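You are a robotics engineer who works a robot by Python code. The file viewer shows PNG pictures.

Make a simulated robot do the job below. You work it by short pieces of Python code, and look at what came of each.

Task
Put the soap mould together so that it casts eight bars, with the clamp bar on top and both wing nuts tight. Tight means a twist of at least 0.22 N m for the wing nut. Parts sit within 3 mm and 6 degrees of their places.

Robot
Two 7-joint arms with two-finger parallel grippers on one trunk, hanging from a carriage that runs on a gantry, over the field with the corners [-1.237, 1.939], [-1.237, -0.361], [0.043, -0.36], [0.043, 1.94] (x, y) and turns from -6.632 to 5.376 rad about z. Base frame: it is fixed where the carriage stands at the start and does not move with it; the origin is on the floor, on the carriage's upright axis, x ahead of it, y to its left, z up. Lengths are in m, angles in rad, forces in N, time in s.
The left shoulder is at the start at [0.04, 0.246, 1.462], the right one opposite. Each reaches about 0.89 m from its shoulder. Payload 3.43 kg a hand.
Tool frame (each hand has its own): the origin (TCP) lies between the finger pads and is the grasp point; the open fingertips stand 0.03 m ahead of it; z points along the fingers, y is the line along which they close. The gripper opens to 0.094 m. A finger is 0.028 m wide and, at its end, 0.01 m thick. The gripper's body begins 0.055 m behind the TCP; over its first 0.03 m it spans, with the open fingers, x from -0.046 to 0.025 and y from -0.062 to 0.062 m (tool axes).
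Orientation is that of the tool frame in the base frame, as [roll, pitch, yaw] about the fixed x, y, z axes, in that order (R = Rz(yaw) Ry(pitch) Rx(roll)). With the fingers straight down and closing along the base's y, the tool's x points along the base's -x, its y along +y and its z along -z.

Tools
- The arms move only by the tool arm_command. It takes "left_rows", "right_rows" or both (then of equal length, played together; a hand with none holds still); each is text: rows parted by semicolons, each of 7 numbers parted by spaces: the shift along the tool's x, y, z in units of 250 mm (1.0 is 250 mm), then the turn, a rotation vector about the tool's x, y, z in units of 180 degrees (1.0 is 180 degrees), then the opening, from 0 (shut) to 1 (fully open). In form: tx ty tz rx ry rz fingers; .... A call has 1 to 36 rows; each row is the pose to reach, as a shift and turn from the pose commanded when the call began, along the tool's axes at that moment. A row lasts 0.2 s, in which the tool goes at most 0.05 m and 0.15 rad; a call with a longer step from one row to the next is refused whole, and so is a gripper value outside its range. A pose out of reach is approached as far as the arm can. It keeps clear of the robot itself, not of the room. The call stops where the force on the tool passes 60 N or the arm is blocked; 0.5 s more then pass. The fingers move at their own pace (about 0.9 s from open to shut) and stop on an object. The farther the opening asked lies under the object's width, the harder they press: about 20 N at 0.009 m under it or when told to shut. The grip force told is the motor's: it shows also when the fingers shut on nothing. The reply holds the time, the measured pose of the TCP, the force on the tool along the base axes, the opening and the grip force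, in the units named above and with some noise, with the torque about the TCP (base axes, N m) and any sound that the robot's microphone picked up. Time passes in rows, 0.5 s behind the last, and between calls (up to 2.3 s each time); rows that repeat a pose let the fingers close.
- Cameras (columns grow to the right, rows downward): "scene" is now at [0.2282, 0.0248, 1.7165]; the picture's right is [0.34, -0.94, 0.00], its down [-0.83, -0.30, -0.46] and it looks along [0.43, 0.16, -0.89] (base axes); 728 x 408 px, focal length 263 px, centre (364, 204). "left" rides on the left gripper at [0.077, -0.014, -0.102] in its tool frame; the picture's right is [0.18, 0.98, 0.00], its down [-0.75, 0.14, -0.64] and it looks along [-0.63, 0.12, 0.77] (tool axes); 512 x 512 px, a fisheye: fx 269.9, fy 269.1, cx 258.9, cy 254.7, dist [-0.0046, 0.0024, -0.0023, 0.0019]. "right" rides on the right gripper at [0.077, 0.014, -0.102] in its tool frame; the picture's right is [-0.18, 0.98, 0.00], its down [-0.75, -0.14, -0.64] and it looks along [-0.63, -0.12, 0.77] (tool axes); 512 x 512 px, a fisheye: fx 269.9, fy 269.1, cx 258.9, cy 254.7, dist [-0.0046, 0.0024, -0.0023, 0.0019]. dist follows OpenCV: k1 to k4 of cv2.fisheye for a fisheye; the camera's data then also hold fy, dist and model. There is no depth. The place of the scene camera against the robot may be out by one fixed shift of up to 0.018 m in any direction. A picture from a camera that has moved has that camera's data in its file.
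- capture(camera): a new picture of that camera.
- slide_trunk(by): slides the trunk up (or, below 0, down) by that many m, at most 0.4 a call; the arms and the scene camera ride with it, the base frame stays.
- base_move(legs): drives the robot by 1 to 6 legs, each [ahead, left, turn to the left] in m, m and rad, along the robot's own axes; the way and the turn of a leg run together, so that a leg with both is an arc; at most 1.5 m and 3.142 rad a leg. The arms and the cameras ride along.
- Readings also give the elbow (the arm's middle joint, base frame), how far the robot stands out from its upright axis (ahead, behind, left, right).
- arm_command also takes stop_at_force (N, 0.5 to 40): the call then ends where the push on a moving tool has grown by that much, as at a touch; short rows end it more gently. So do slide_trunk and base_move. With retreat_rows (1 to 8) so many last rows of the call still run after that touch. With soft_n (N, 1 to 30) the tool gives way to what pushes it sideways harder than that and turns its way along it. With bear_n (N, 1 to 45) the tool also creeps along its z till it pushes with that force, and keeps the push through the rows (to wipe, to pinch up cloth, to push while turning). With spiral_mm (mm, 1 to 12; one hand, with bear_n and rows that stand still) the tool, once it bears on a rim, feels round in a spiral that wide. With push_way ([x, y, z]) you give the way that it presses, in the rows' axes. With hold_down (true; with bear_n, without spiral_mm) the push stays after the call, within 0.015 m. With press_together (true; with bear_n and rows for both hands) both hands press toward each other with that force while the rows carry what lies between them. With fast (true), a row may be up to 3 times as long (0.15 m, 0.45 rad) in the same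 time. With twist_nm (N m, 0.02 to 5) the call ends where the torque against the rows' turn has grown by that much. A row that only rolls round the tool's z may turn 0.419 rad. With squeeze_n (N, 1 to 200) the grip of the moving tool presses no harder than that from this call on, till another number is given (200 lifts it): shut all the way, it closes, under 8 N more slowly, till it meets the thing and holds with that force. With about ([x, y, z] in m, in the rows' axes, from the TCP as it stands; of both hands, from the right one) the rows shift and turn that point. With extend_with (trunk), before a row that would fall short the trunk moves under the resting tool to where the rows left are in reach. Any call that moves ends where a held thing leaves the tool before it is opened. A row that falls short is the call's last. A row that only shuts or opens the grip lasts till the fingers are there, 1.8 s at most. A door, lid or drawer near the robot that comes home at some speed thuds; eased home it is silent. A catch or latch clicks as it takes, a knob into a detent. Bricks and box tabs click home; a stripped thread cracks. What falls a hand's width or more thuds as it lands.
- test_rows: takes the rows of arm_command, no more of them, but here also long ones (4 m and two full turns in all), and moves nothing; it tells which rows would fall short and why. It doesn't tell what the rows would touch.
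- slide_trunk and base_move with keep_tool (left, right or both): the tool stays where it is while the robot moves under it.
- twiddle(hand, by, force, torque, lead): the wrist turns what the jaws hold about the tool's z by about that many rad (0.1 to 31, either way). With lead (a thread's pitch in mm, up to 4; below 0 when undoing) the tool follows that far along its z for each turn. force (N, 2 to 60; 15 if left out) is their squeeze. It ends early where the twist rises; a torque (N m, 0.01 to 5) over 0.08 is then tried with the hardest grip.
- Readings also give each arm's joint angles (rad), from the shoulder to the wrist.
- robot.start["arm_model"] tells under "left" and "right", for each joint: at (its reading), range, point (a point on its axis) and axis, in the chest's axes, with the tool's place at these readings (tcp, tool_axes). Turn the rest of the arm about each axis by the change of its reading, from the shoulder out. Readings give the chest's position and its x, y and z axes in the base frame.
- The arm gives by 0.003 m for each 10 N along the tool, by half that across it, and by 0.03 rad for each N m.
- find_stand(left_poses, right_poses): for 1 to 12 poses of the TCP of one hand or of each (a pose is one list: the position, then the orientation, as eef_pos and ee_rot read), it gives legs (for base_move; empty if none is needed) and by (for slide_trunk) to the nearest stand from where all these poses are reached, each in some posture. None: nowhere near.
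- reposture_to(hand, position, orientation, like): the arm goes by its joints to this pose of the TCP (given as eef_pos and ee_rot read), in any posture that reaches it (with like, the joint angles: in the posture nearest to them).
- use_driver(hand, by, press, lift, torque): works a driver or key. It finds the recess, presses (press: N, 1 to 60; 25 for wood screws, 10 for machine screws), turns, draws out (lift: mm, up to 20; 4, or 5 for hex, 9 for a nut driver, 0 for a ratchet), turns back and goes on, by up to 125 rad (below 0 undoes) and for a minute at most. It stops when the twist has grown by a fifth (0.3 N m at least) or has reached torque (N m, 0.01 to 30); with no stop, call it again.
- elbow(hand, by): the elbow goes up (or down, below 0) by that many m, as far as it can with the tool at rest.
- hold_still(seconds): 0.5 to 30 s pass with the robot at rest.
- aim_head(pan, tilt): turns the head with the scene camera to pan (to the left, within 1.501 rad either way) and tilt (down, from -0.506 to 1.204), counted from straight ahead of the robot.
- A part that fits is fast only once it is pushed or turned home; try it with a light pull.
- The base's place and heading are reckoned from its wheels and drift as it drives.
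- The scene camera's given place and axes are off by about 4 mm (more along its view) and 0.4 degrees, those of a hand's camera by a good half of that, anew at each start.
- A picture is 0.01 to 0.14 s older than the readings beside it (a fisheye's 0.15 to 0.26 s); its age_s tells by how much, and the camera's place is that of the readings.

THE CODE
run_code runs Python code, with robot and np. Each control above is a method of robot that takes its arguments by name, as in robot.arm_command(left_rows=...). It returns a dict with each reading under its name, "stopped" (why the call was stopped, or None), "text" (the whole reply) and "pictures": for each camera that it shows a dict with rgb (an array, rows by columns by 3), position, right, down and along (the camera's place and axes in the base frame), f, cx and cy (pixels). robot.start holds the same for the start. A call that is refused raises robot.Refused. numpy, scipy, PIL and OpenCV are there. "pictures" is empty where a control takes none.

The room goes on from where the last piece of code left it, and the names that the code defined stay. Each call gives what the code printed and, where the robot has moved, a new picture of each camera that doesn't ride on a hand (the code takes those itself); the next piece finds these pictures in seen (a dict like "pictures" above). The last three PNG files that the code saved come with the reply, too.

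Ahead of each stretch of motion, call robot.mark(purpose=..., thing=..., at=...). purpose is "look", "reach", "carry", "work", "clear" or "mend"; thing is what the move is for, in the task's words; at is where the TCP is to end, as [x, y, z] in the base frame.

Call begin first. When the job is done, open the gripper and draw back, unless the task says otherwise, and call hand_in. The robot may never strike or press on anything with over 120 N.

Request:
begin()

```text
The code runs in /workdir/runs/start0.
time: 0.0
left_eef_pos: [0.6059, 0.2623, 1.0381]
left_ee_rot: [-3.14, -0.001, -3.141]
left_ft_force: [0.5, -0.1, 0.1]
left_wrist_torque: [0.02, 0.01, -0.02]
left_grip_width: 0.094
left_grasp_force: 0.0
left_joint angles: [0.557, 0.009, 0.066, 1.204, -0.145, -1.763, 0.082]
left_elbow: [0.2454, 0.2516, 1.191]
right_eef_pos: [0.5743, -0.2134, 1.0984]
right_ee_rot: [3.141, -0.001, -3.141]
right_ft_force: [-0.1, 0.0, 0.3]
right_wrist_torque: [-0.06, 0.02, -0.01]
right_grip_width: 0.0936
right_grasp_force: 0.1
right_joint angles: [1.543, 0.48, -1.854, 1.257, -1.283, 0.066, 2.361]
right_elbow: [0.3539, -0.3753, 1.4475]
trunk travel left (down, up): [-0.615, 0.166]
robot x, y, heading: [0.0011, -0.0048, -0.0]
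stands out: [0.651, 0.094, 0.325, 0.456]
chest position: [0.0005, -0.0005, 1.4614]
chest axes: [[1.0, 0.0, 0.0], [0.0, 1.0, 0.0], [0.0, 0.0, 1.0]]
head pan, tilt: [0.349, 1.093]
at 0 s; pictures: scene
```

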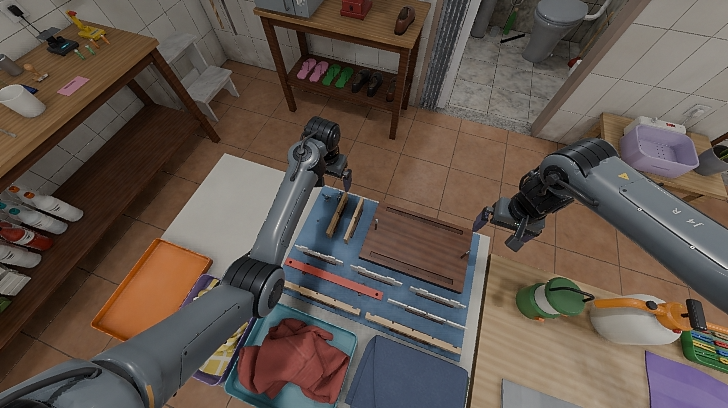

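```python
from PIL import Image
import json
print(robot.start.keys())
for k,v in robot.start.items():
    if k not in('pictures','text'): print(k,v)
P={}
for c in ['scene','left','right']:
    r=robot.capture(camera=c)
    p=r['pictures'][c]; P[c]=p
    print(c,{k:v for k,v in p.items() if k!='rgb'})
    im=Image.fromarray(p['rgb'])
    if c=='scene':
        im=im.crop((260,160,520,380)).resize((1300,1100),Image.LANCZOS)
    else: im=im.resize((1024,1024),Image.LANCZOS)
    im.save(c+'.png')
```

```text
dict_keys(['stopped', 'text', 'time', 'left_eef_pos', 'left_ee_rot', 'left_ft_force', 'left_wrist_torque', 'left_grip_width', 'left_grasp_force', 'left_joint angles', 'left_elbow', 'right_eef_pos', 'right_ee_rot', 'right_ft_force', 'right_wrist_torque', 'right_grip_width', 'right_grasp_force', 'right_joint angles', 'right_elbow', 'trunk travel left (down, up)', 'robot x, y, heading', 'stands out', 'chest position', 'chest axes', 'head pan, tilt', 'pictures', 'arm_model'])
stopped None
time 0.0
left_eef_pos [0.6059, 0.2623, 1.0381]
left_ee_rot [-3.14, -0.001, -3.141]
left_ft_force [0.5, -0.1, 0.1]
left_wrist_torque [0.02, 0.01, -0.02]
left_grip_width 0.094
left_grasp_force 0.0
left_joint angles [0.557, 0.009, 0.066, 1.204, -0.145, -1.763, 0.082]
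left_elbow [0.2454, 0.2516, 1.191]
right_eef_pos [0.5743, -0.2134, 1.0984]
right_ee_rot [3.141, -0.001, -3.141]
right_ft_force [-0.1, 0.0, 0.3]
right_wrist_torque [-0.06, 0.02, -0.01]
right_grip_width 0.0936
right_grasp_force 0.1
right_joint angles [1.543, 0.48, -1.854, 1.257, -1.283, 0.066, 2.361]
right_elbow [0.3539, -0.3753, 1.4475]
trunk travel left (down, up) [-0.615, 0.166]
robot x, y, heading [0.0011, -0.0048, -0.0]
stands out [0.651, 0.094, 0.325, 0.456]
chest position [0.0005, -0.0005, 1.4614]
chest axes [[1.0, 0.0, 0.0], [0.0, 1.0, 0.0], [0.0, 0.0, 1.0]]
head pan, tilt [0.349, 1.093]
arm_model {'left': {'at': [0.55641, 0.00873, 0.06562, 1.2041, -0.14416, -1.76191, 0.08116], 'range': [[-1.15192, 2.96706], [-0.40143, 2.56563], [-2.56563, 2.56563], [0.03491, 2.51327], [-1.46608, 1.46608], [-2.00713, 2.00713], [-3.00197, 3.00197]], 'point': [[0.04, 0.1732, 0.0], [0.04, 0.2462, 0.0], [0.0937, 0.2471, -0.0863], [0.2454, 0.2512, -0.2712], [0.5287, 0.2689, -0.2486], [0.6052, 0.2627, -0.2338], [0.6052, 0.2627, -0.2888]], 'axis': [[0.0, -1.0, 0.0], [0.8491, 0.0, 0.5282], [-0.5281, -0.0087, 0.8491], [0.0603, -0.9978, 0.0273], [-0.1894, 0.0154, 0.9818], [-0.0811, -0.9967, 0.0], [0.0, 0.0, 1.0]], 'slides': [False, False, False, False, False, False, False], 'tcp': [0.6052, 0.2627, -0.4238], 'tool_axes': [[-1.0, 0.0, 0.0], [0.0, 1.0, 0.0], [0.0, 0.0, -1.0]]}, 'right': {'at': [1.54322, 0.48066, -1.85267, 1.25716, -1.28317, 0.06667, 2.36091], 'range': [[-1.15192, 2.96706], [-0.40143, 2.56563], [-2.56563, 2.56563], [0.03491, 2.51327], [-1.46608, 1.46608], [-2.00713, 2.00713], [-3.00197, 3.00197]], 'point': [[0.04, -0.1732, 0.0], [0.04, -0.2462, 0.0], [0.1301, -0.2932, -0.0025], [0.3539, -0.3762, -0.0174], [0.5709, -0.2092, -0.0956], [0.5746, -0.2129, -0.1736], [0.5745, -0.2129,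 -0.2286]], 'axis': [[0.0, -1.0, 0.0], [-0.0276, 0.0, -0.9996], [0.8864, -0.4623, -0.0245], [0.1551, 0.2467, 0.9566], [0.7086, -0.7025, 0.0663], [0.7041, 0.7101, -0.0008], [-0.0007, -0.0003, -1.0]], 'slides': [False, False, False, False, False, False, False], 'tcp': [0.5744, -0.213, -0.3636], 'tool_axes': [[-1.0, 0.0005, 0.0007], [0.0005, 1.0, -0.0003], [-0.0007, -0.0003, -1.0]]}}
scene {'position': array([0.2282, 0.0248, 1.7165]), 'right': array([ 0.3428, -0.9394,  0.    ]), 'down': array([-0.8338, -0.3043, -0.4606]), 'along': array([ 0.4327,  0.1579, -0.8876]), 'f': 262.6, 'cx': 364.0, 'cy': 204.0, 'age_s': 0.049}
left {'position': array([0.528 , 0.2481, 1.1396]), 'right': array([-1.835e-01,  9.830e-01,  8.000e-04]), 'down': array([0.7538, 0.1401, 0.6419]), 'along': array([ 0.6309,  0.1184, -0.7668]), 'f': 269.9, 'cx': 258.9, 'cy': 254.7, 'fy': 269.1, 'dist': array([-0.0046,  0.0024, -0.0023,  0.0019]), 'model': 'fisheye', 'age_s': 0.183}
right {'position': array([ 0.4974, -0.1987,  1.2003]), 'right': array([0.1846, 0.9828, 0.    ]), 'down': array([ 0.7534, -0.1415,  0.6422]), 'along': array([ 0.6312, -0.1185, -0.7665]), 'f': 269.9, 'cx': 258.9, 'cy': 254.7, 'fy': 269.1, 'dist': array([-0.0046,  0.0024, -0.0023,  0.0019]), 'model': 'fisheye', 'age_s': 0.224}
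at 0 s; pictures: scene.png, left.png, right.png
```

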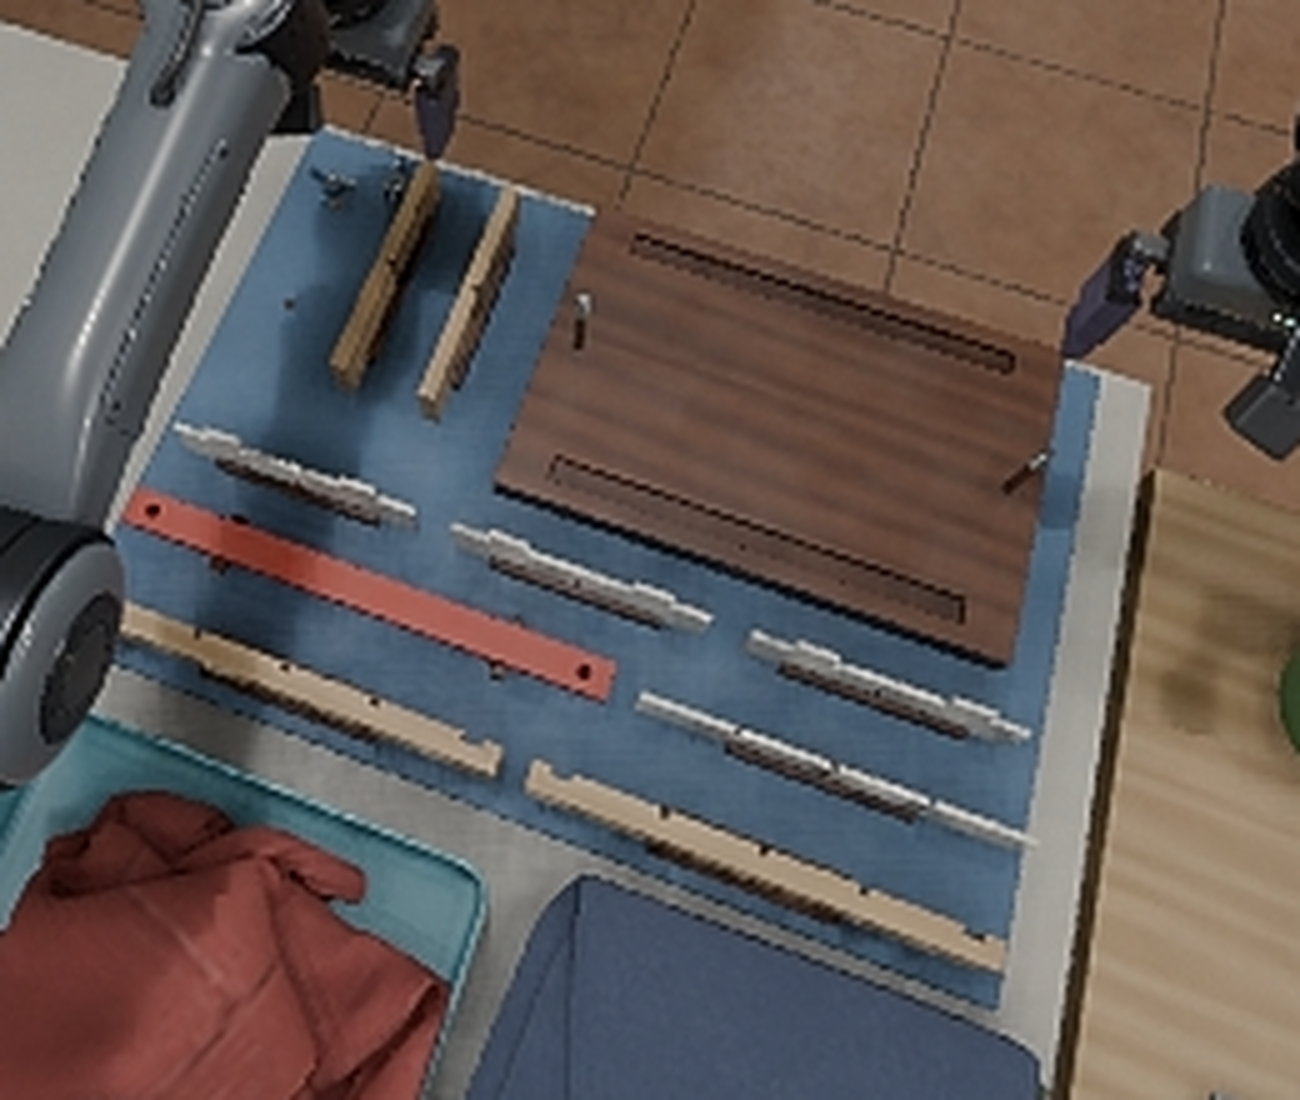

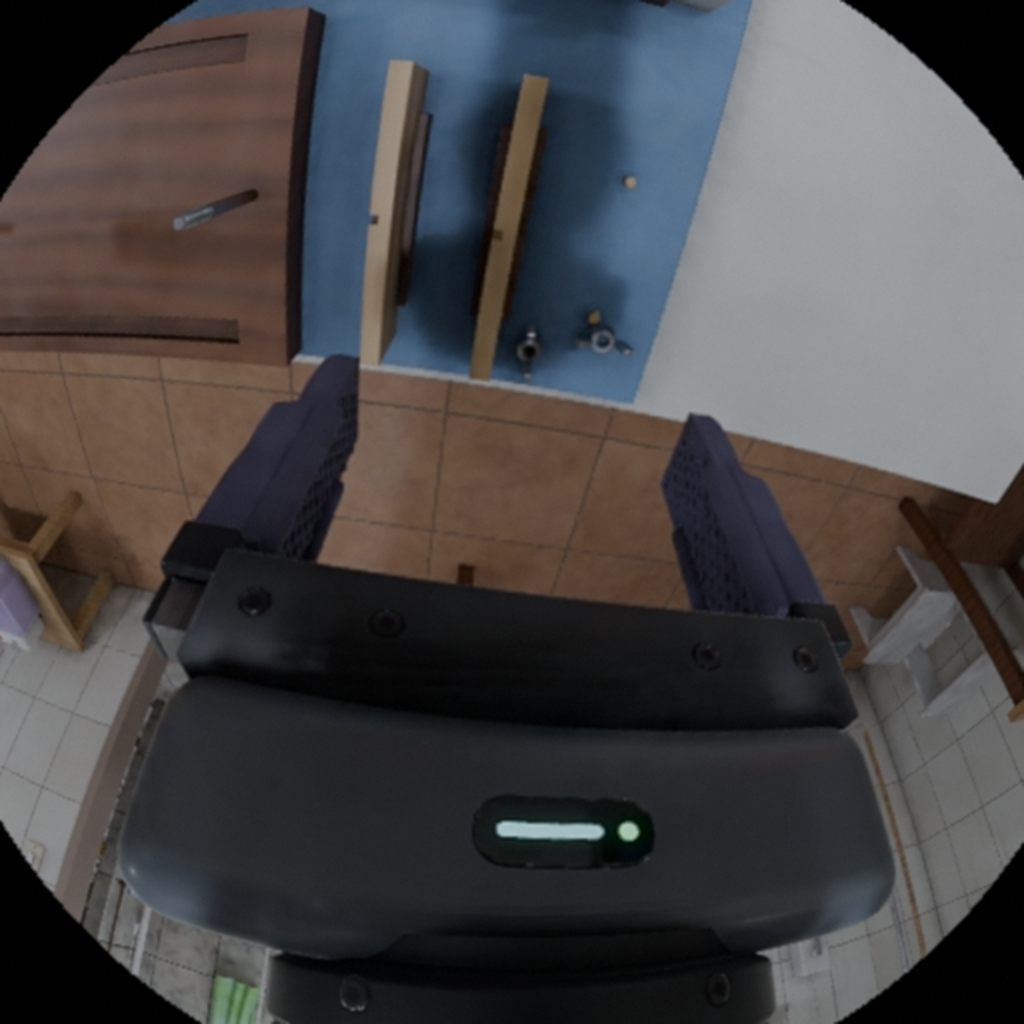

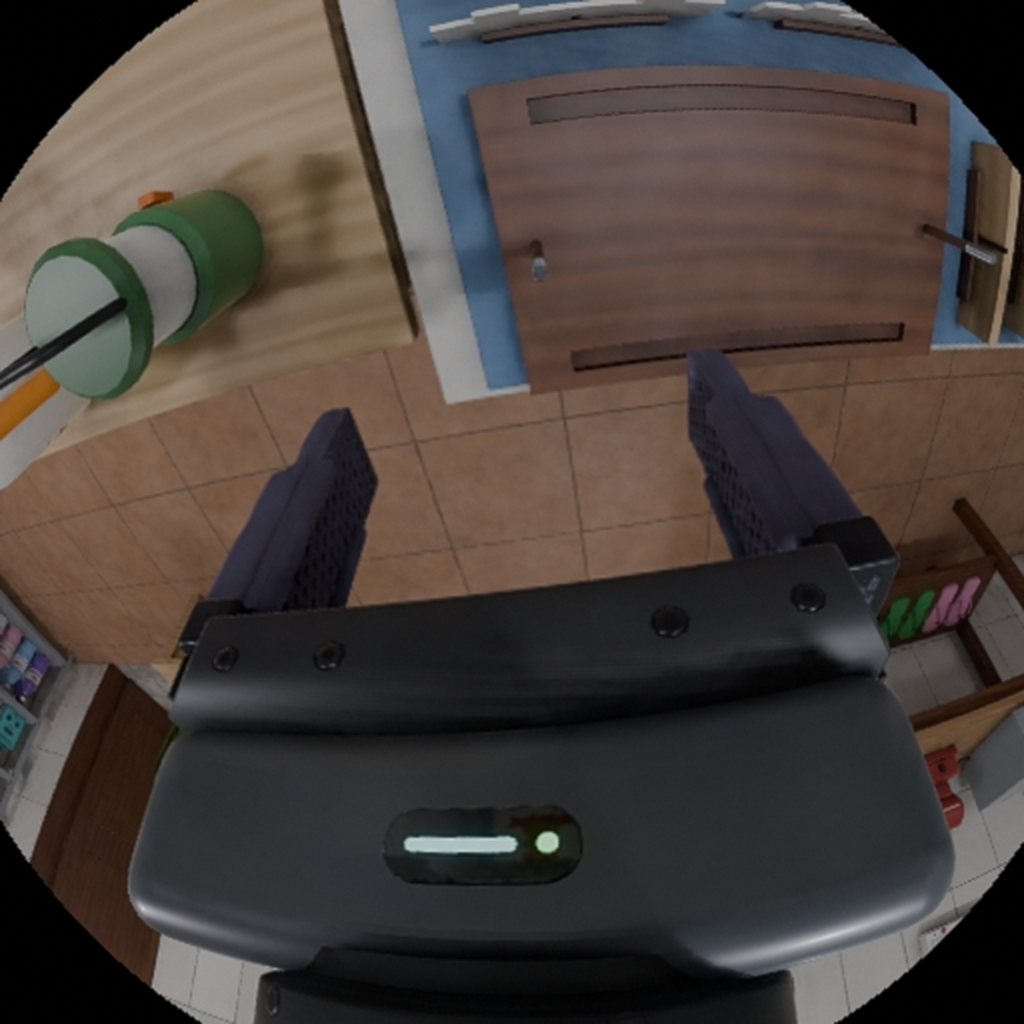

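```python
lib = r'''
import numpy as np, cv2
from PIL import Image, ImageDraw
from scipy.spatial.transform import Rotation as Rot
def cam_R(p):
    return np.stack([p['right'],p['down'],p['along']],1)
def proj(p,X):
    X=np.asarray(X,float); sh=X.shape[:-1]
    c=(X.reshape(-1,3)-p['position'])@cam_R(p)
    if p.get('model')=='fisheye':
        r=np.hypot(c[:,0],c[:,1])+1e-12; th=np.arctan2(r,c[:,2]); k=p['dist']
        td=th*(1+k[0]*th**2+k[1]*th**4+k[2]*th**6+k[3]*th**8)
        u=p['f']*td*c[:,0]/r+p['cx']; v=p['fy']*td*c[:,1]/r+p['cy']
    else:
        u=p['f']*c[:,0]/c[:,2]+p['cx']; v=p['f']*c[:,1]/c[:,2]+p['cy']
    return np.stack([u,v],-1).reshape(sh+(2,))
def ray(p,uv):
    u,v=uv
    if p.get('model')=='fisheye':
        x=(u-p['cx'])/p['f']; y=(v-p['cy'])/p['fy']; td=np.hypot(x,y)+1e-12; k=p['dist']; th=td
        for i in range(20): th=td/(1+k[0]*th**2+k[1]*th**4+k[2]*th**6+k[3]*th**8)
        d=np.array([np.sin(th)*x/td,np.sin(th)*y/td,np.cos(th)])
    else:
        d=np.array([(u-p['cx'])/p['f'],(v-p['cy'])/p['f'],1]); d/=np.linalg.norm(d)
    return cam_R(p)@d
def onz(p,uv,z):
    d=ray(p,uv); return p['position']+d*(z-p['position'][2])/d[2]
def onplane(p,uv,o,n):
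    d=ray(p,uv); n=np.asarray(n,float); return p['position']+d*((np.asarray(o)-p['position'])@n)/(d@n)
def tri(obs):
    A=np.zeros((3,3)); b=np.zeros(3)
    for p,uv in obs:
        d=ray(p,uv); M=np.eye(3)-np.outer(d,d); A+=M; b+=M@p['position']
    X=np.linalg.solve(A,b)
    return X,[np.round(proj(p,X)-np.array(uv),1) for p,uv in obs]
def crop(p,box,s,name,grid=10,gamma=1.0,pts=None):
    x0,y0,x1,y1=box
    a=np.clip(p['rgb'].astype(np.float32),0,255)[y0:y1,x0:x1]
    a=255*(a/255)**gamma
    a=cv2.resize(a,None,fx=s,fy=s,interpolation=cv2.INTER_CUBIC)
    im=Image.fromarray(np.clip(a,0,255).astype(np.uint8)); d=ImageDraw.Draw(im)
    if grid:
        for x in range((x0+grid-1)//grid*grid,x1,grid):
            X=(x-x0+.5)*s; d.line([X,0,X,8],fill=(255,255,0)); d.text((X+2,8),str(x),fill=(255,255,0))
        for y in range((y0+grid-1)//grid*grid,y1,grid):
            Y=(y-y0+.5)*s; d.line([0,Y,8,Y],fill=(255,255,0)); d.text((10,Y-5),str(y),fill=(255,255,0))
    if pts is not None:
        for uv in pts:
            X=(uv[0]-x0+.5)*s;Y=(uv[1]-y0+.5)*s; d.ellipse([X-2,Y-2,X+2,Y+2],outline=(0,255,0))
    if name: im.save(name)
    return im
def ortho(p,z,xr,yr,res,name,gamma=1.0,grid=0.02,lines=False):
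    # picture: up = +x, left = +y
    xs=np.arange(xr[1],xr[0],-res)-res/2; ys=np.arange(yr[1],yr[0],-res)-res/2
    X,Y=np.meshgrid(xs,ys,indexing='ij')
    uv=proj(p,np.stack([X,Y,np.full_like(X,z)],-1)).astype(np.float32)
    a=cv2.remap(p['rgb'].astype(np.float32),uv[...,0],uv[...,1],cv2.INTER_CUBIC)
    a=255*(np.clip(a,0,255)/255)**gamma
    im=Image.fromarray(a.astype(np.uint8)); d=ImageDraw.Draw(im,'RGBA')
    if grid:
        for x in np.arange(np.ceil(xr[0]/grid)*grid,xr[1],grid):
            r=(xr[1]-x)/res; d.line([0,r,im.size[0] if lines else 8,r],fill=(255,255,0,90 if lines else 255)); d.text((10,r-5),'%.3f'%x,fill=(255,255,0))
        for y in np.arange(np.ceil(yr[0]/grid)*grid,yr[1],grid):
            c=(yr[1]-y)/res; d.line([c,0,c,im.size[1] if lines else 8],fill=(255,255,0,90 if lines else 255)); d.text((c-12,10),'%.3f'%y,fill=(255,255,0))
    if name: im.save(name)
    return im
'''
open('lib.txt','w').write(lib); exec(lib)
def cap(c,n=6):
    ps=[robot.capture(camera=c)['pictures'][c] for i in range(n)]
    p=dict(ps[-1]); p['rgb']=np.mean([q['rgb'].astype(np.float32) for q in ps],0)
    for k in ['position','right','down','along']: p[k]=np.mean([q[k] for q in ps],0)
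    return p
S0=cap('scene');L0=cap('left');R0=cap('right')
print(np.abs(S0['rgb']-P['scene']['rgb']).mean(), robot.capture(camera='scene')['time'])
crop(S0,(270,175,490,370),6,'a.png',gamma=0.8)
crop(L0,(60,0,340,215),5,'b.png',gamma=0.7)
crop(R0,(200,0,512,215),4,'c.png',gamma=0.7)
```

```text
Traceback (most recent call last):
  File "code2", line 76, in <module>
    print(np.abs(S0['rgb']-P['scene']['rgb']).mean(), robot.capture(camera='scene')['time'])
                                                      ~~~~~~~~~~~~~~~~~~~~~~~~~~~~~^^^^^^^^
KeyError: 'time'
at 0 s; pictures: none, as the robot has not moved
```

```python
print(np.abs(S0['rgb']-P['scene']['rgb']).mean())
crop(S0,(270,175,490,370),6,'a.png',gamma=0.8)
crop(L0,(60,0,340,215),5,'b.png',gamma=0.7)
crop(R0,(200,0,512,215),4,'c.png',gamma=0.7)
```

```text
0.65669036
at 0 s; pictures: a.png, b.png, c.png
```

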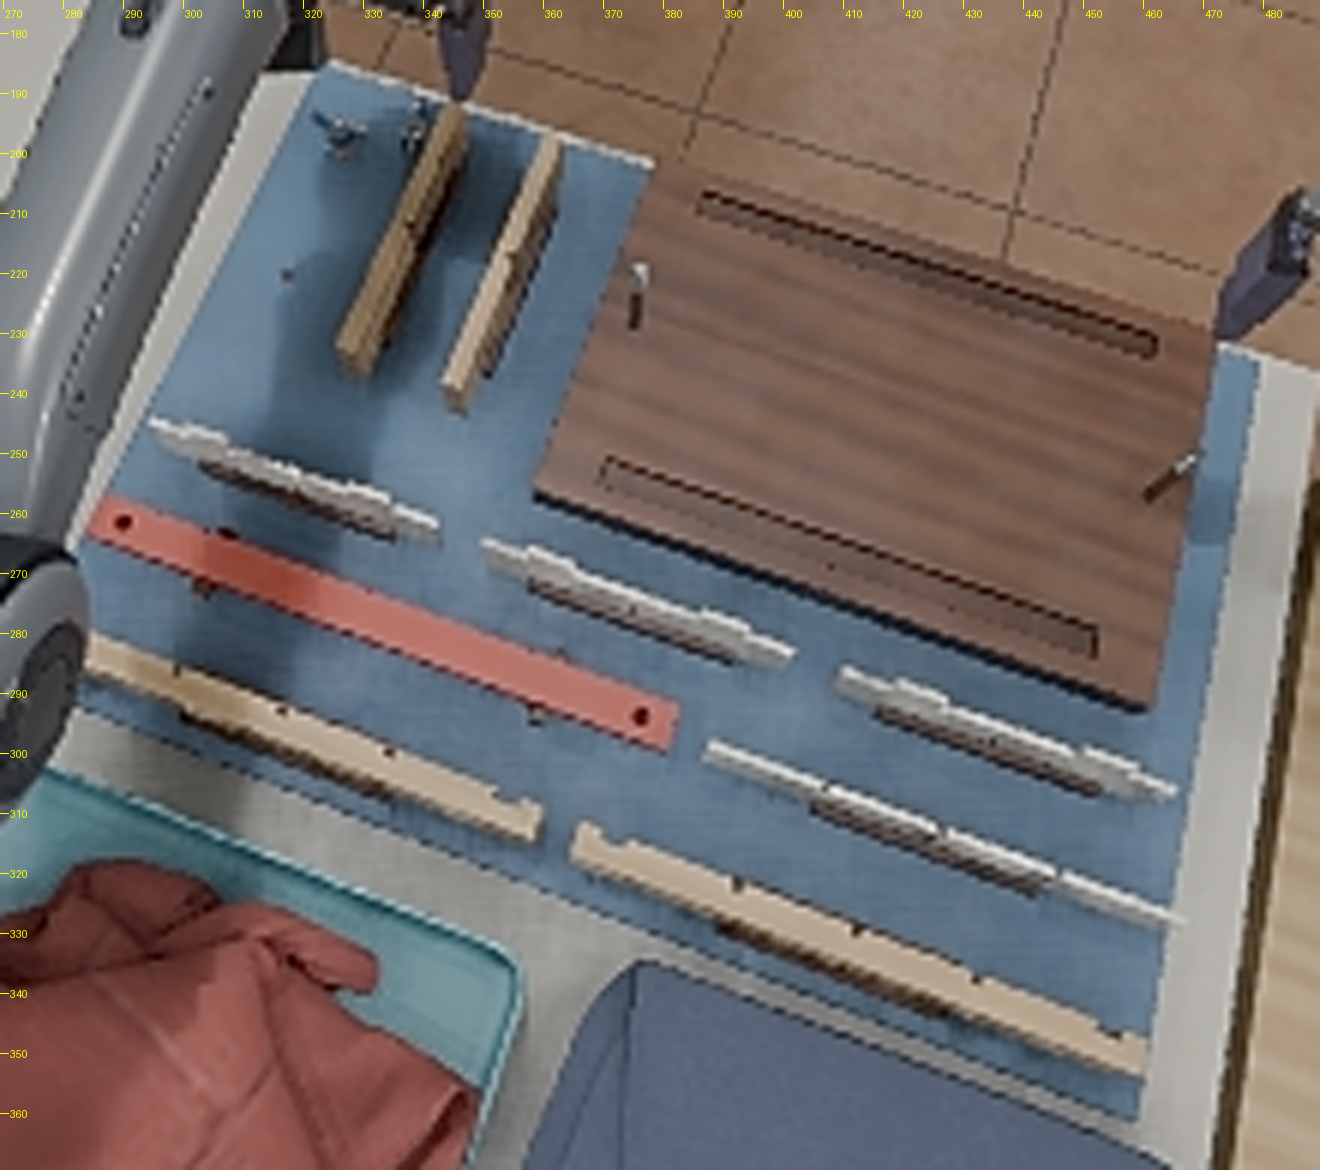

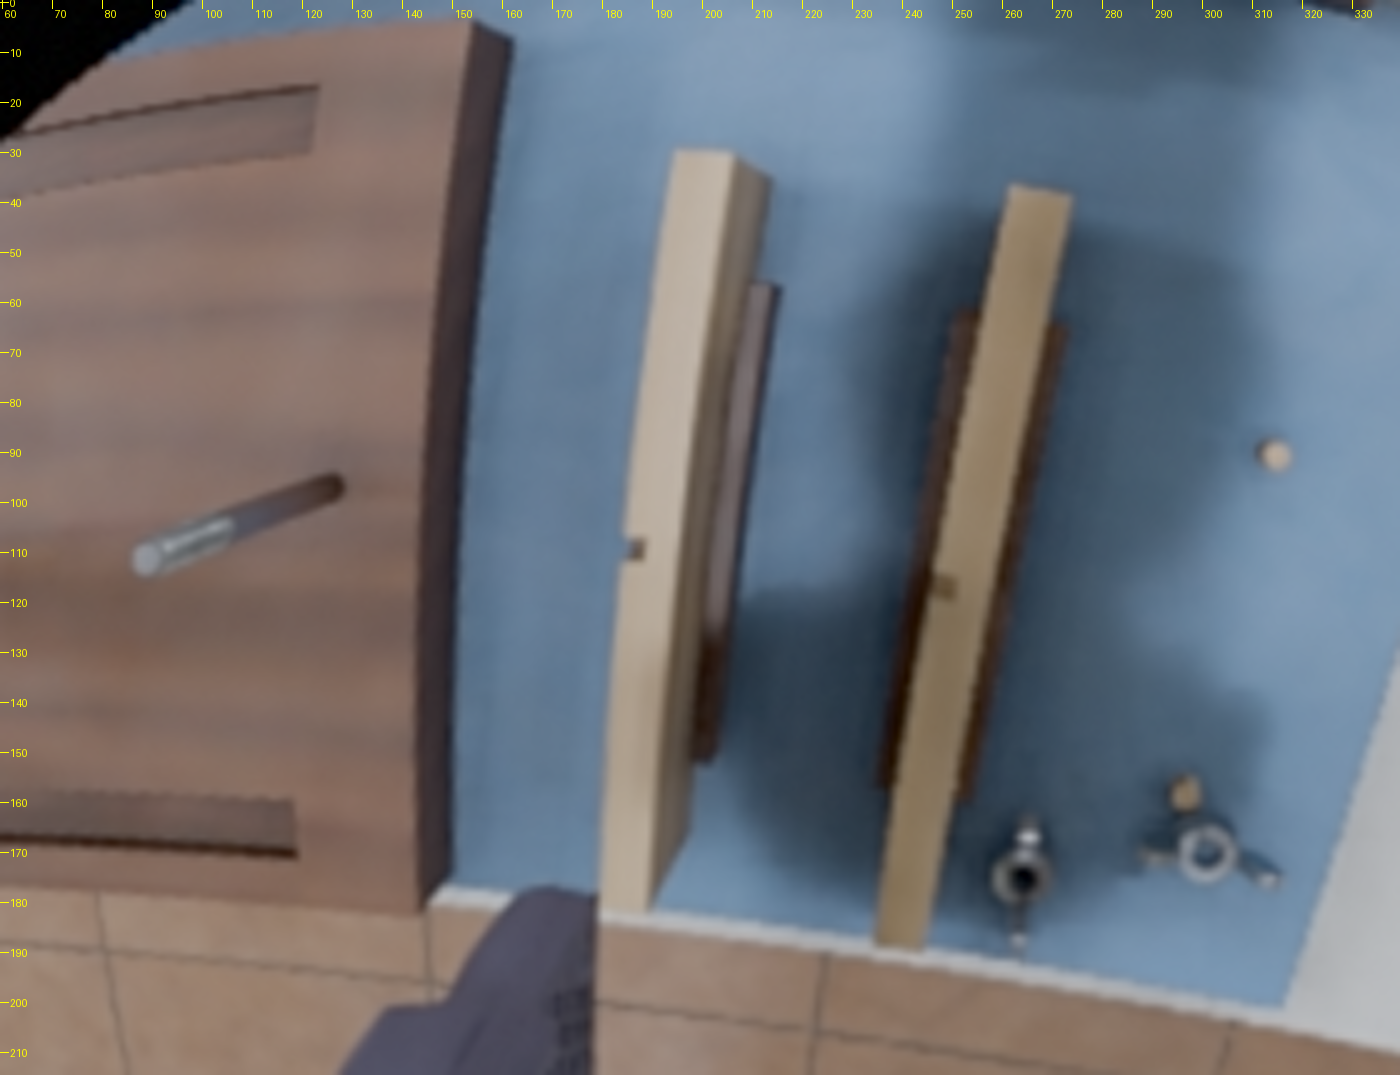

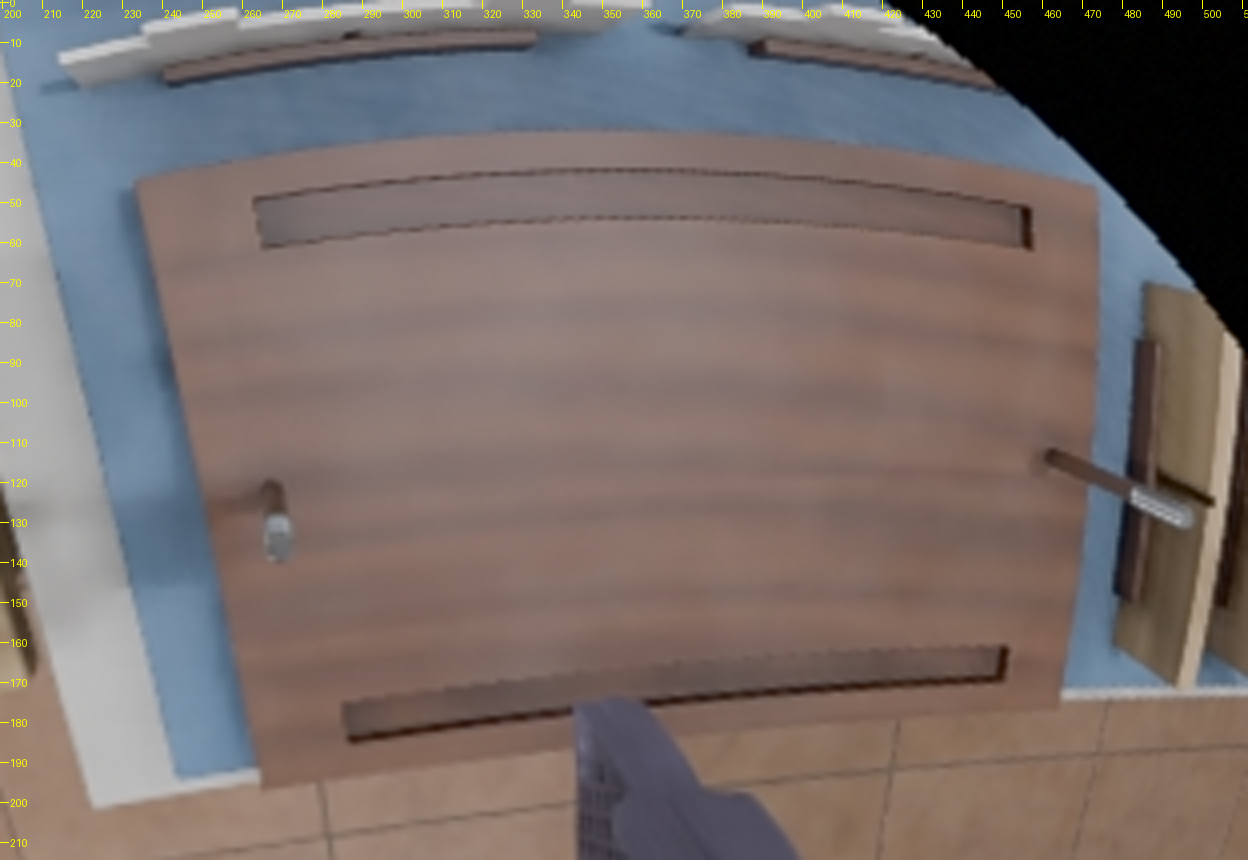

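```python
np.set_printoptions(precision=4,suppress=True,linewidth=160)
def px(box,s):
    return lambda X,Y:(box[0]+X/s-0.5, box[1]+Y/s-0.5)
s=px((270,175),6); l=px((60,0),5); r=px((200,0),4)
pts={
'studL top':[(S0,s(640,268)),(L0,l(146,560)),(R0,r(1187,519))],
'studL foot':[(S0,s(635,325)),(L0,l(332,487)),(R0,r(1050,456))],
'near-left corner':[(S0,s(535,487)),(L0,l(472,20)),(R0,r(1098,187))],
'far-left corner':[(S0,s(660,152)),(L0,l(421,914)),(R0,r(1060,708))],
'near groove near-left':[(S0,s(600,483)),(L0,l(320,85)),(R0,r(1031,206))],
'near groove far-left':[(S0,s(608,457)),(L0,l(313,153)),(R0,r(1033,249))],
'far groove far-left':[(S0,s(704,190)),(L0,l(299,859)),(R0,r(1008,681))],
'far groove near-left':[(S0,s(696,212)),(L0,l(295,800)),(R0,r(1008,646))],
'end1 notch':[(S0,s(511,258)),(L0,l(625,548)),(R0,r(1211,501))],
'studR top':[(S0,s(1192,460)),(R0,r(279,547))],
'studR foot':[(S0,s(1147,497)),(R0,r(271,492))],
'near-right':[(S0,s(1152,705)),(R0,r(136,179))],
}
for k,o in pts.items():
    print(k,*tri(o))
    if len(o)==3: print('    hands only',*tri(o[1:]))
```

```text
studL top [0.5748 0.1064 0.9204] [array([0.6, 0.8]), array([1.5, 1. ]), array([1.3, 0.8])]
    hands only [0.5741 0.1042 0.9196] [array([0. , 0.1]), array([ 0., -0.])]
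studL foot [0.5743 0.1057 0.8397] [array([0.6, 0.6]), array([1.1, 0.8]), array([1.1, 0.4])]
    hands only [0.5737 0.1039 0.839 ] [array([-0. ,  0.2]), array([ 0. , -0.1])]
near-left corner [0.4624 0.1279 0.8402] [array([0.5, 0.2]), array([ 1.1, -0.5]), array([0.6, 0.6])]
    hands only [0.4622 0.1267 0.84  ] [array([ 0.1, -0.6]), array([-0. ,  0.4])]
far-left corner [0.687  0.1291 0.8401] [array([0.2, 1.4]), array([0.7, 3. ]), array([0.7, 0.5])]
    hands only [0.685  0.1275 0.8389] [array([-0.1,  1.1]), array([-0.1, -0.8])]
near groove near-left [0.4761 0.0937 0.8399] [array([0.4, 0.6]), array([ 0.8, -0.1]), array([1.1, 1.1])]
    hands only [0.4754 0.0923 0.839 ] [array([ 0.1, -0.6]), array([-0. ,  0.4])]
near groove far-left [0.4926 0.0943 0.8396] [array([0.5, 0.5]), array([ 1.1, -0.2]), array([1. , 0.8])]
    hands only [0.4921 0.0927 0.839 ] [array([ 0.1, -0.4]), array([-0. ,  0.4])]
far groove far-left [0.6724 0.0949 0.8407] [array([0.3, 1. ]), array([0.7, 1.8]), array([0.8, 0.4])]
    hands only [0.6711 0.0934 0.8399] [array([-0.1,  0.6]), array([-0. , -0.4])]
far groove near-left [0.657  0.0942 0.8388] [array([0.5, 1.1]), array([1. , 2.1]), array([1.1, 0.4])]
    hands only [0.6557 0.0922 0.8378] [array([-0.1,  0.8]), array([-0. , -0.6])]
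end1 notch [0.5815 0.1847 0.8615] [array([1.2, 0.7]), array([3. , 0.9]), array([1.3, 0.3])]
    hands only [0.5811 0.1814 0.8612] [array([-0. ,  0.2]), array([ 0. , -0.1])]
studR top [ 0.5767 -0.201   0.9061] [array([0.2, 0.5]), array([1., 1.])]
studR foot [ 0.5757 -0.2004  0.8368] [array([0.3, 0.6]), array([1.3, 1.1])]
near-right [ 0.4617 -0.2212  0.8466] [array([0.4, 0.4]), array([1.3, 0.3])]
at 0 s; pictures: none, as the robot has not moved
```

```python
ortho(S0,0.860,(0.22,0.72),(-0.30,0.37),0.0005,'a.png',gamma=0.8)
ortho(R0,0.839,(0.36,0.72),(-0.30,0.22),0.0004,'b.png',gamma=0.8)
ortho(L0,0.862,(0.40,0.72),(0.0,0.37),0.0003,'c.png',gamma=0.7)
```

```text
at 0 s; pictures: a.png, b.png, c.png
```

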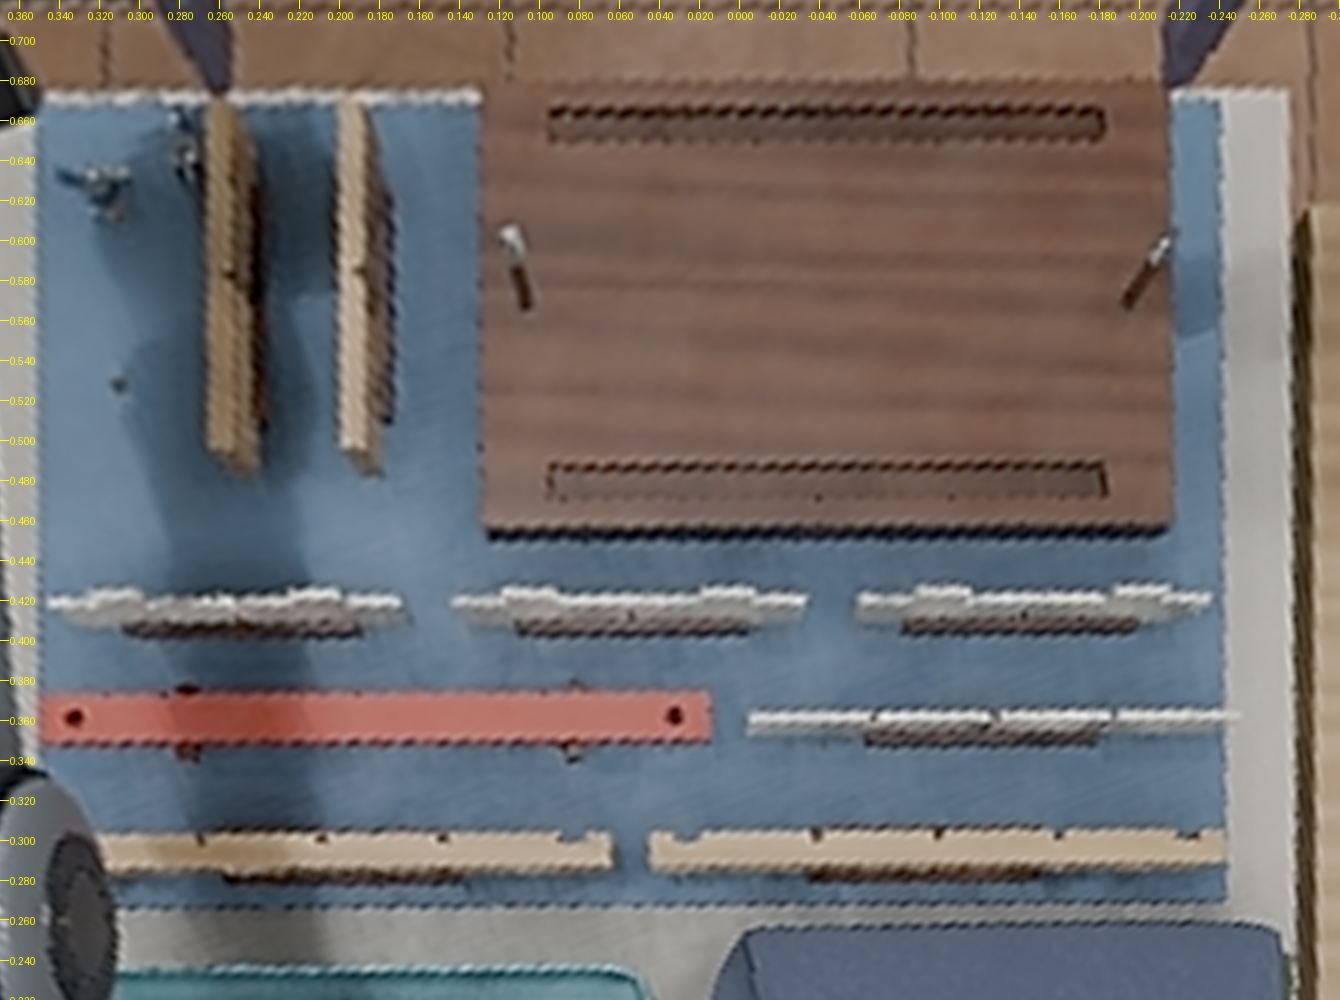

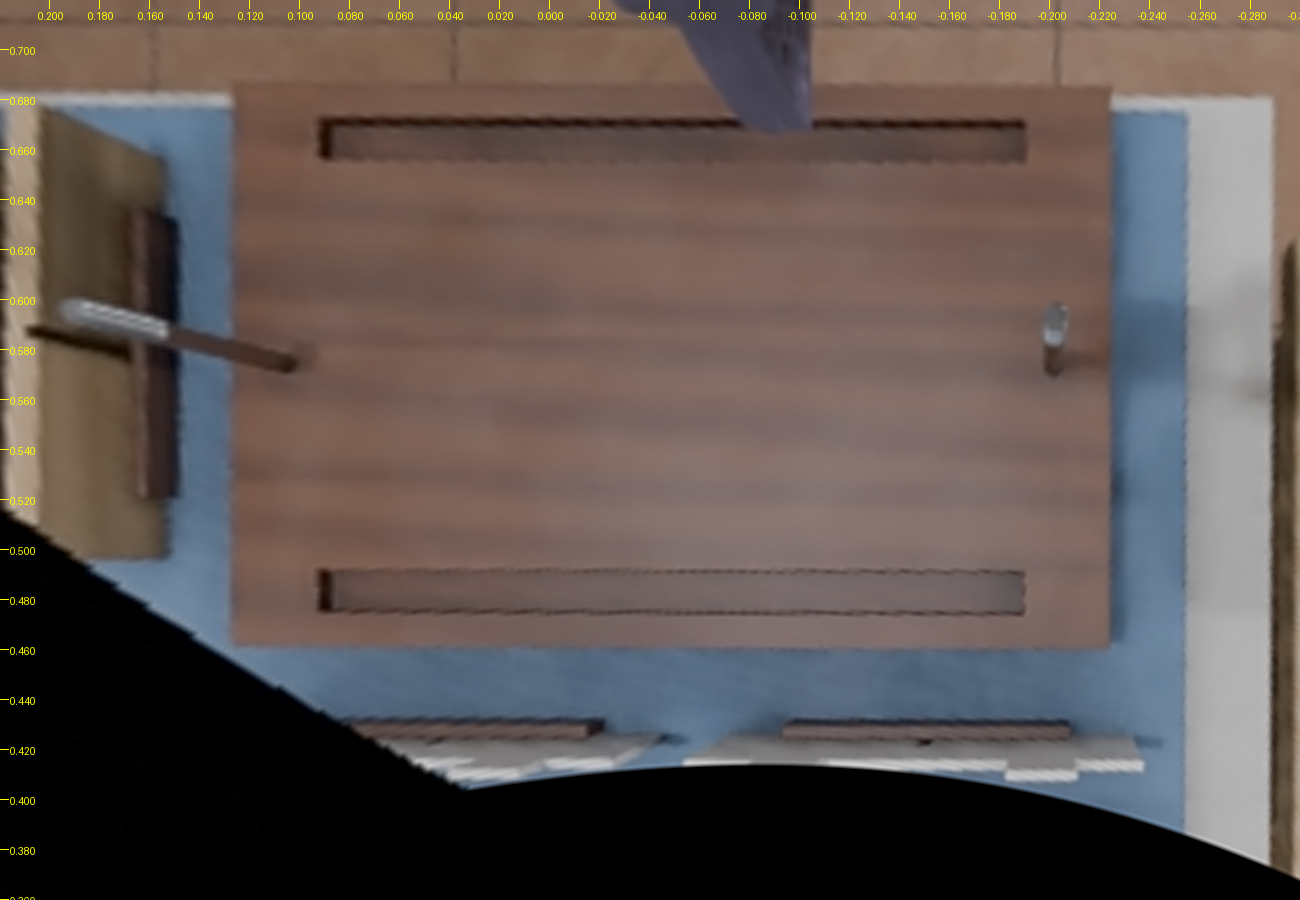

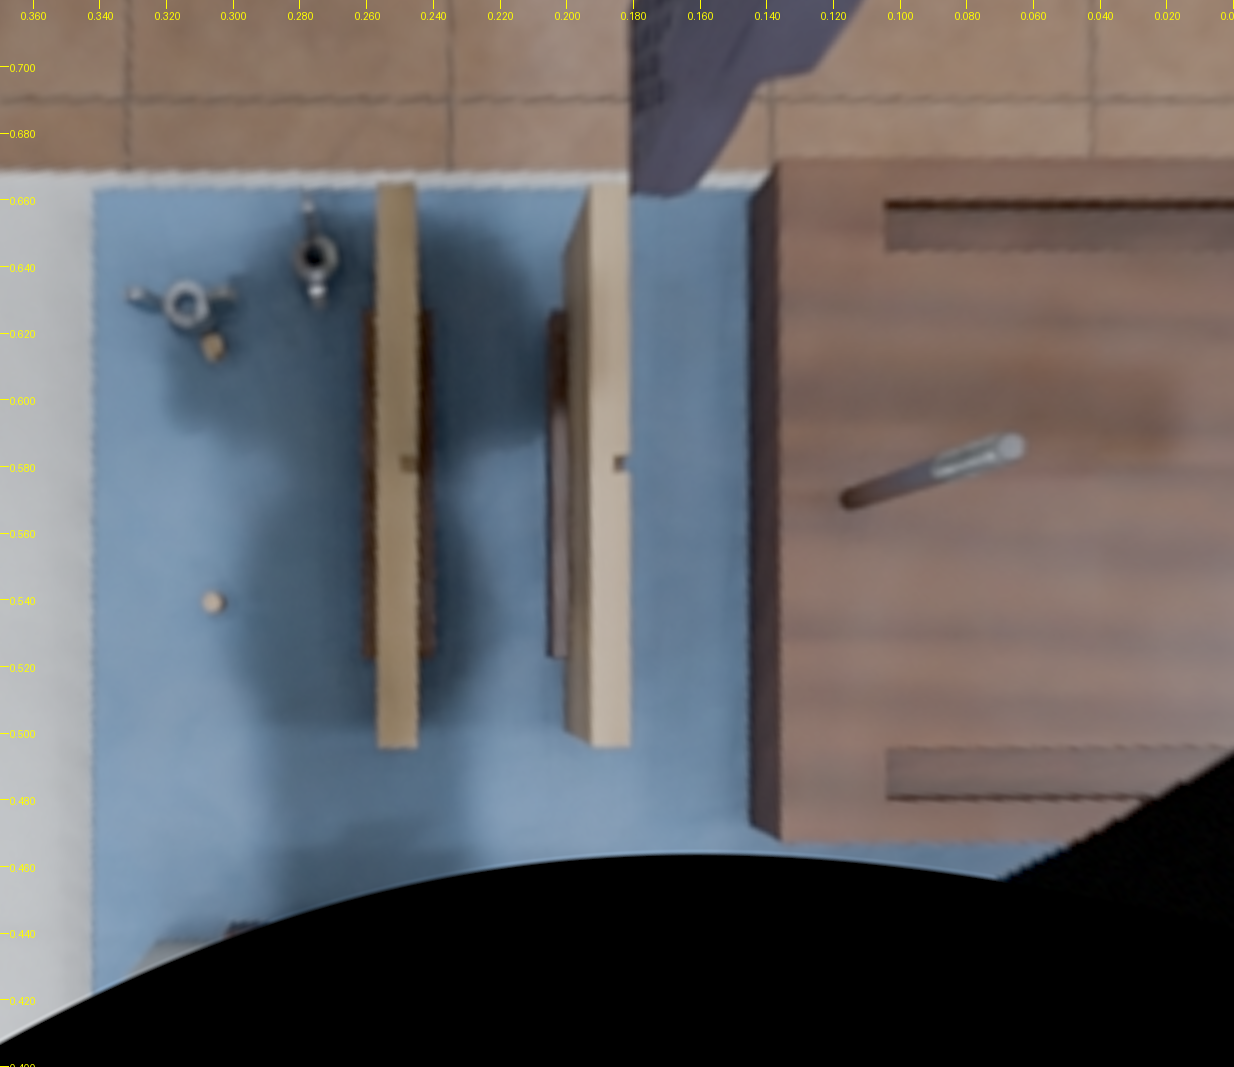

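```python
def drop(p,uv,xy):
    d=ray(p,uv); t=((np.array(xy)-p['position'][:2])@d[:2])/(d[:2]@d[:2]); return p['position']+t*d
a=onz(L0,l(472,20),0.839); print('base corner',a,drop(L0,l(513,40),a[:2]))
a=onz(L0,l(735,152),0.8612); print('end corner',a,drop(L0,l(775,178),a[:2]))
print('mat corner',tri([(S0,s(1258,362)),(R0,r(175,777))]))
print('end1 far corner', tri([(L0,l(598,908)),(R0,r(1177,688))]))
print('end1 bottom far', onz(R0,r(1115,645),0.815),onz(R0,r(1143,283),0.815))
print('holder',tri([(L0,l(780,285)),(S0,s(467,372))]))
kin=r'''
AM=robot.start['arm_model']
def fk(h,q,full=False):
    m=AM[h]; R=np.eye(3); t=np.zeros(3); pts=[]; axs=[]
    for i in range(7):
        a=np.array(m['axis'][i]); a=a/np.linalg.norm(a); p=np.array(m['point'][i])
        pts.append(R@p+t); axs.append(R@a)
        Ri=Rot.from_rotvec(a*(q[i]-m['at'][i])).as_matrix()
        t=t+R@(p-Ri@p); R=R@Ri
    T=R@np.array(m['tcp'])+t; A=R@np.array(m['tool_axes']).T
    return (T,A,np.array(pts),np.array(axs)) if full else (T,A)
def ik(h,T,A,q0,it=100):
    q=np.array(q0,float); rg=np.array(AM[h]['range'])
    for k in range(it):
        t,a,pts,axs=fk(h,q,True)
        e=np.r_[T-t,0.2*Rot.from_matrix(A@a.T).as_rotvec()]
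        if np.linalg.norm(e)<1e-5: break
        J=np.vstack([np.cross(axs,t-pts).T,0.2*axs.T])
        dq=J.T@np.linalg.solve(J@J.T+1e-4*np.eye(6),e)
        q=np.clip(q+dq*min(1,0.3/np.abs(dq).max()),rg[:,0]+.03,rg[:,1]-.03)
    return q,np.linalg.norm(e)
def Rdown(psi):
    # psi: turn about +z (base) from the start attitude (tool x = -base x)
    return Rot.from_euler('z',psi).as_matrix()@np.diag([-1.,1,-1])
def eul(R): return Rot.from_matrix(R).as_euler('xyz')
'''
exec(kin)
d=np.pi/2
poses={'wallA':(0.295,0.205,0.87),'wallB':(0.295,-0.097,0.87),'near':(0.4835,-0.049,0.89),'far':(0.6635,-0.049,0.89),'end1':(0.581,0.187,0.87),'end2':(0.581,0.251,0.87),'endR':(0.5735,-0.17,0.89),'nut':(0.63,0.32,0.845),'nut2':(0.645,0.28,0.845),'studR':(0.574,-0.2,0.93),'cross3':(0.42,-0.148,0.87)}
print(robot.find_stand(left_poses=[list(v)+list(eul(Rdown(0))) for v in poses.values()]))
print(robot.find_stand(left_poses=[list(poses[k])+list(eul(Rdown(0))) for k in ['wallA','near','end2','endR','nut','nut2','studR']],right_poses=[list(poses[k])+list(eul(Rdown(d))) for k in ['wallB','far','cross3']]))
```

```text
base corner [0.4627 0.1263 0.839 ] [0.4626 0.1263 0.8121]
end corner [0.4957 0.1925 0.8612] [0.4956 0.1925 0.8114]
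mat corner (array([ 0.7079, -0.2646,  0.7774]), [array([-0.1,  1. ]), array([0.9, 2. ])])
end1 far corner (array([0.6667, 0.1806, 0.8603]), [array([-0.1,  0.7]), array([-0.1, -0.5])])
end1 bottom far [0.6671 0.1795 0.815 ] [0.4969 0.1759 0.815 ]
holder (array([0.5223, 0.1974, 0.8124]), [array([-0.5,  0.4]), array([-0.2,  0.1])])
{'stopped': None, 'text': 'legs: [[0.0402, -0.0751, 0.0], [0.0, 0.0, -0.524]]\nby: -0.1', 'legs': [[0.0402, -0.0751, 0.0], [0.0, 0.0, -0.524]], 'by': -0.1, 'pictures': {}}
{'stopped': None, 'text': 'legs: None\nby: None', 'legs': None, 'by': None, 'pictures': {}}
at 0 s; pictures: scene
```

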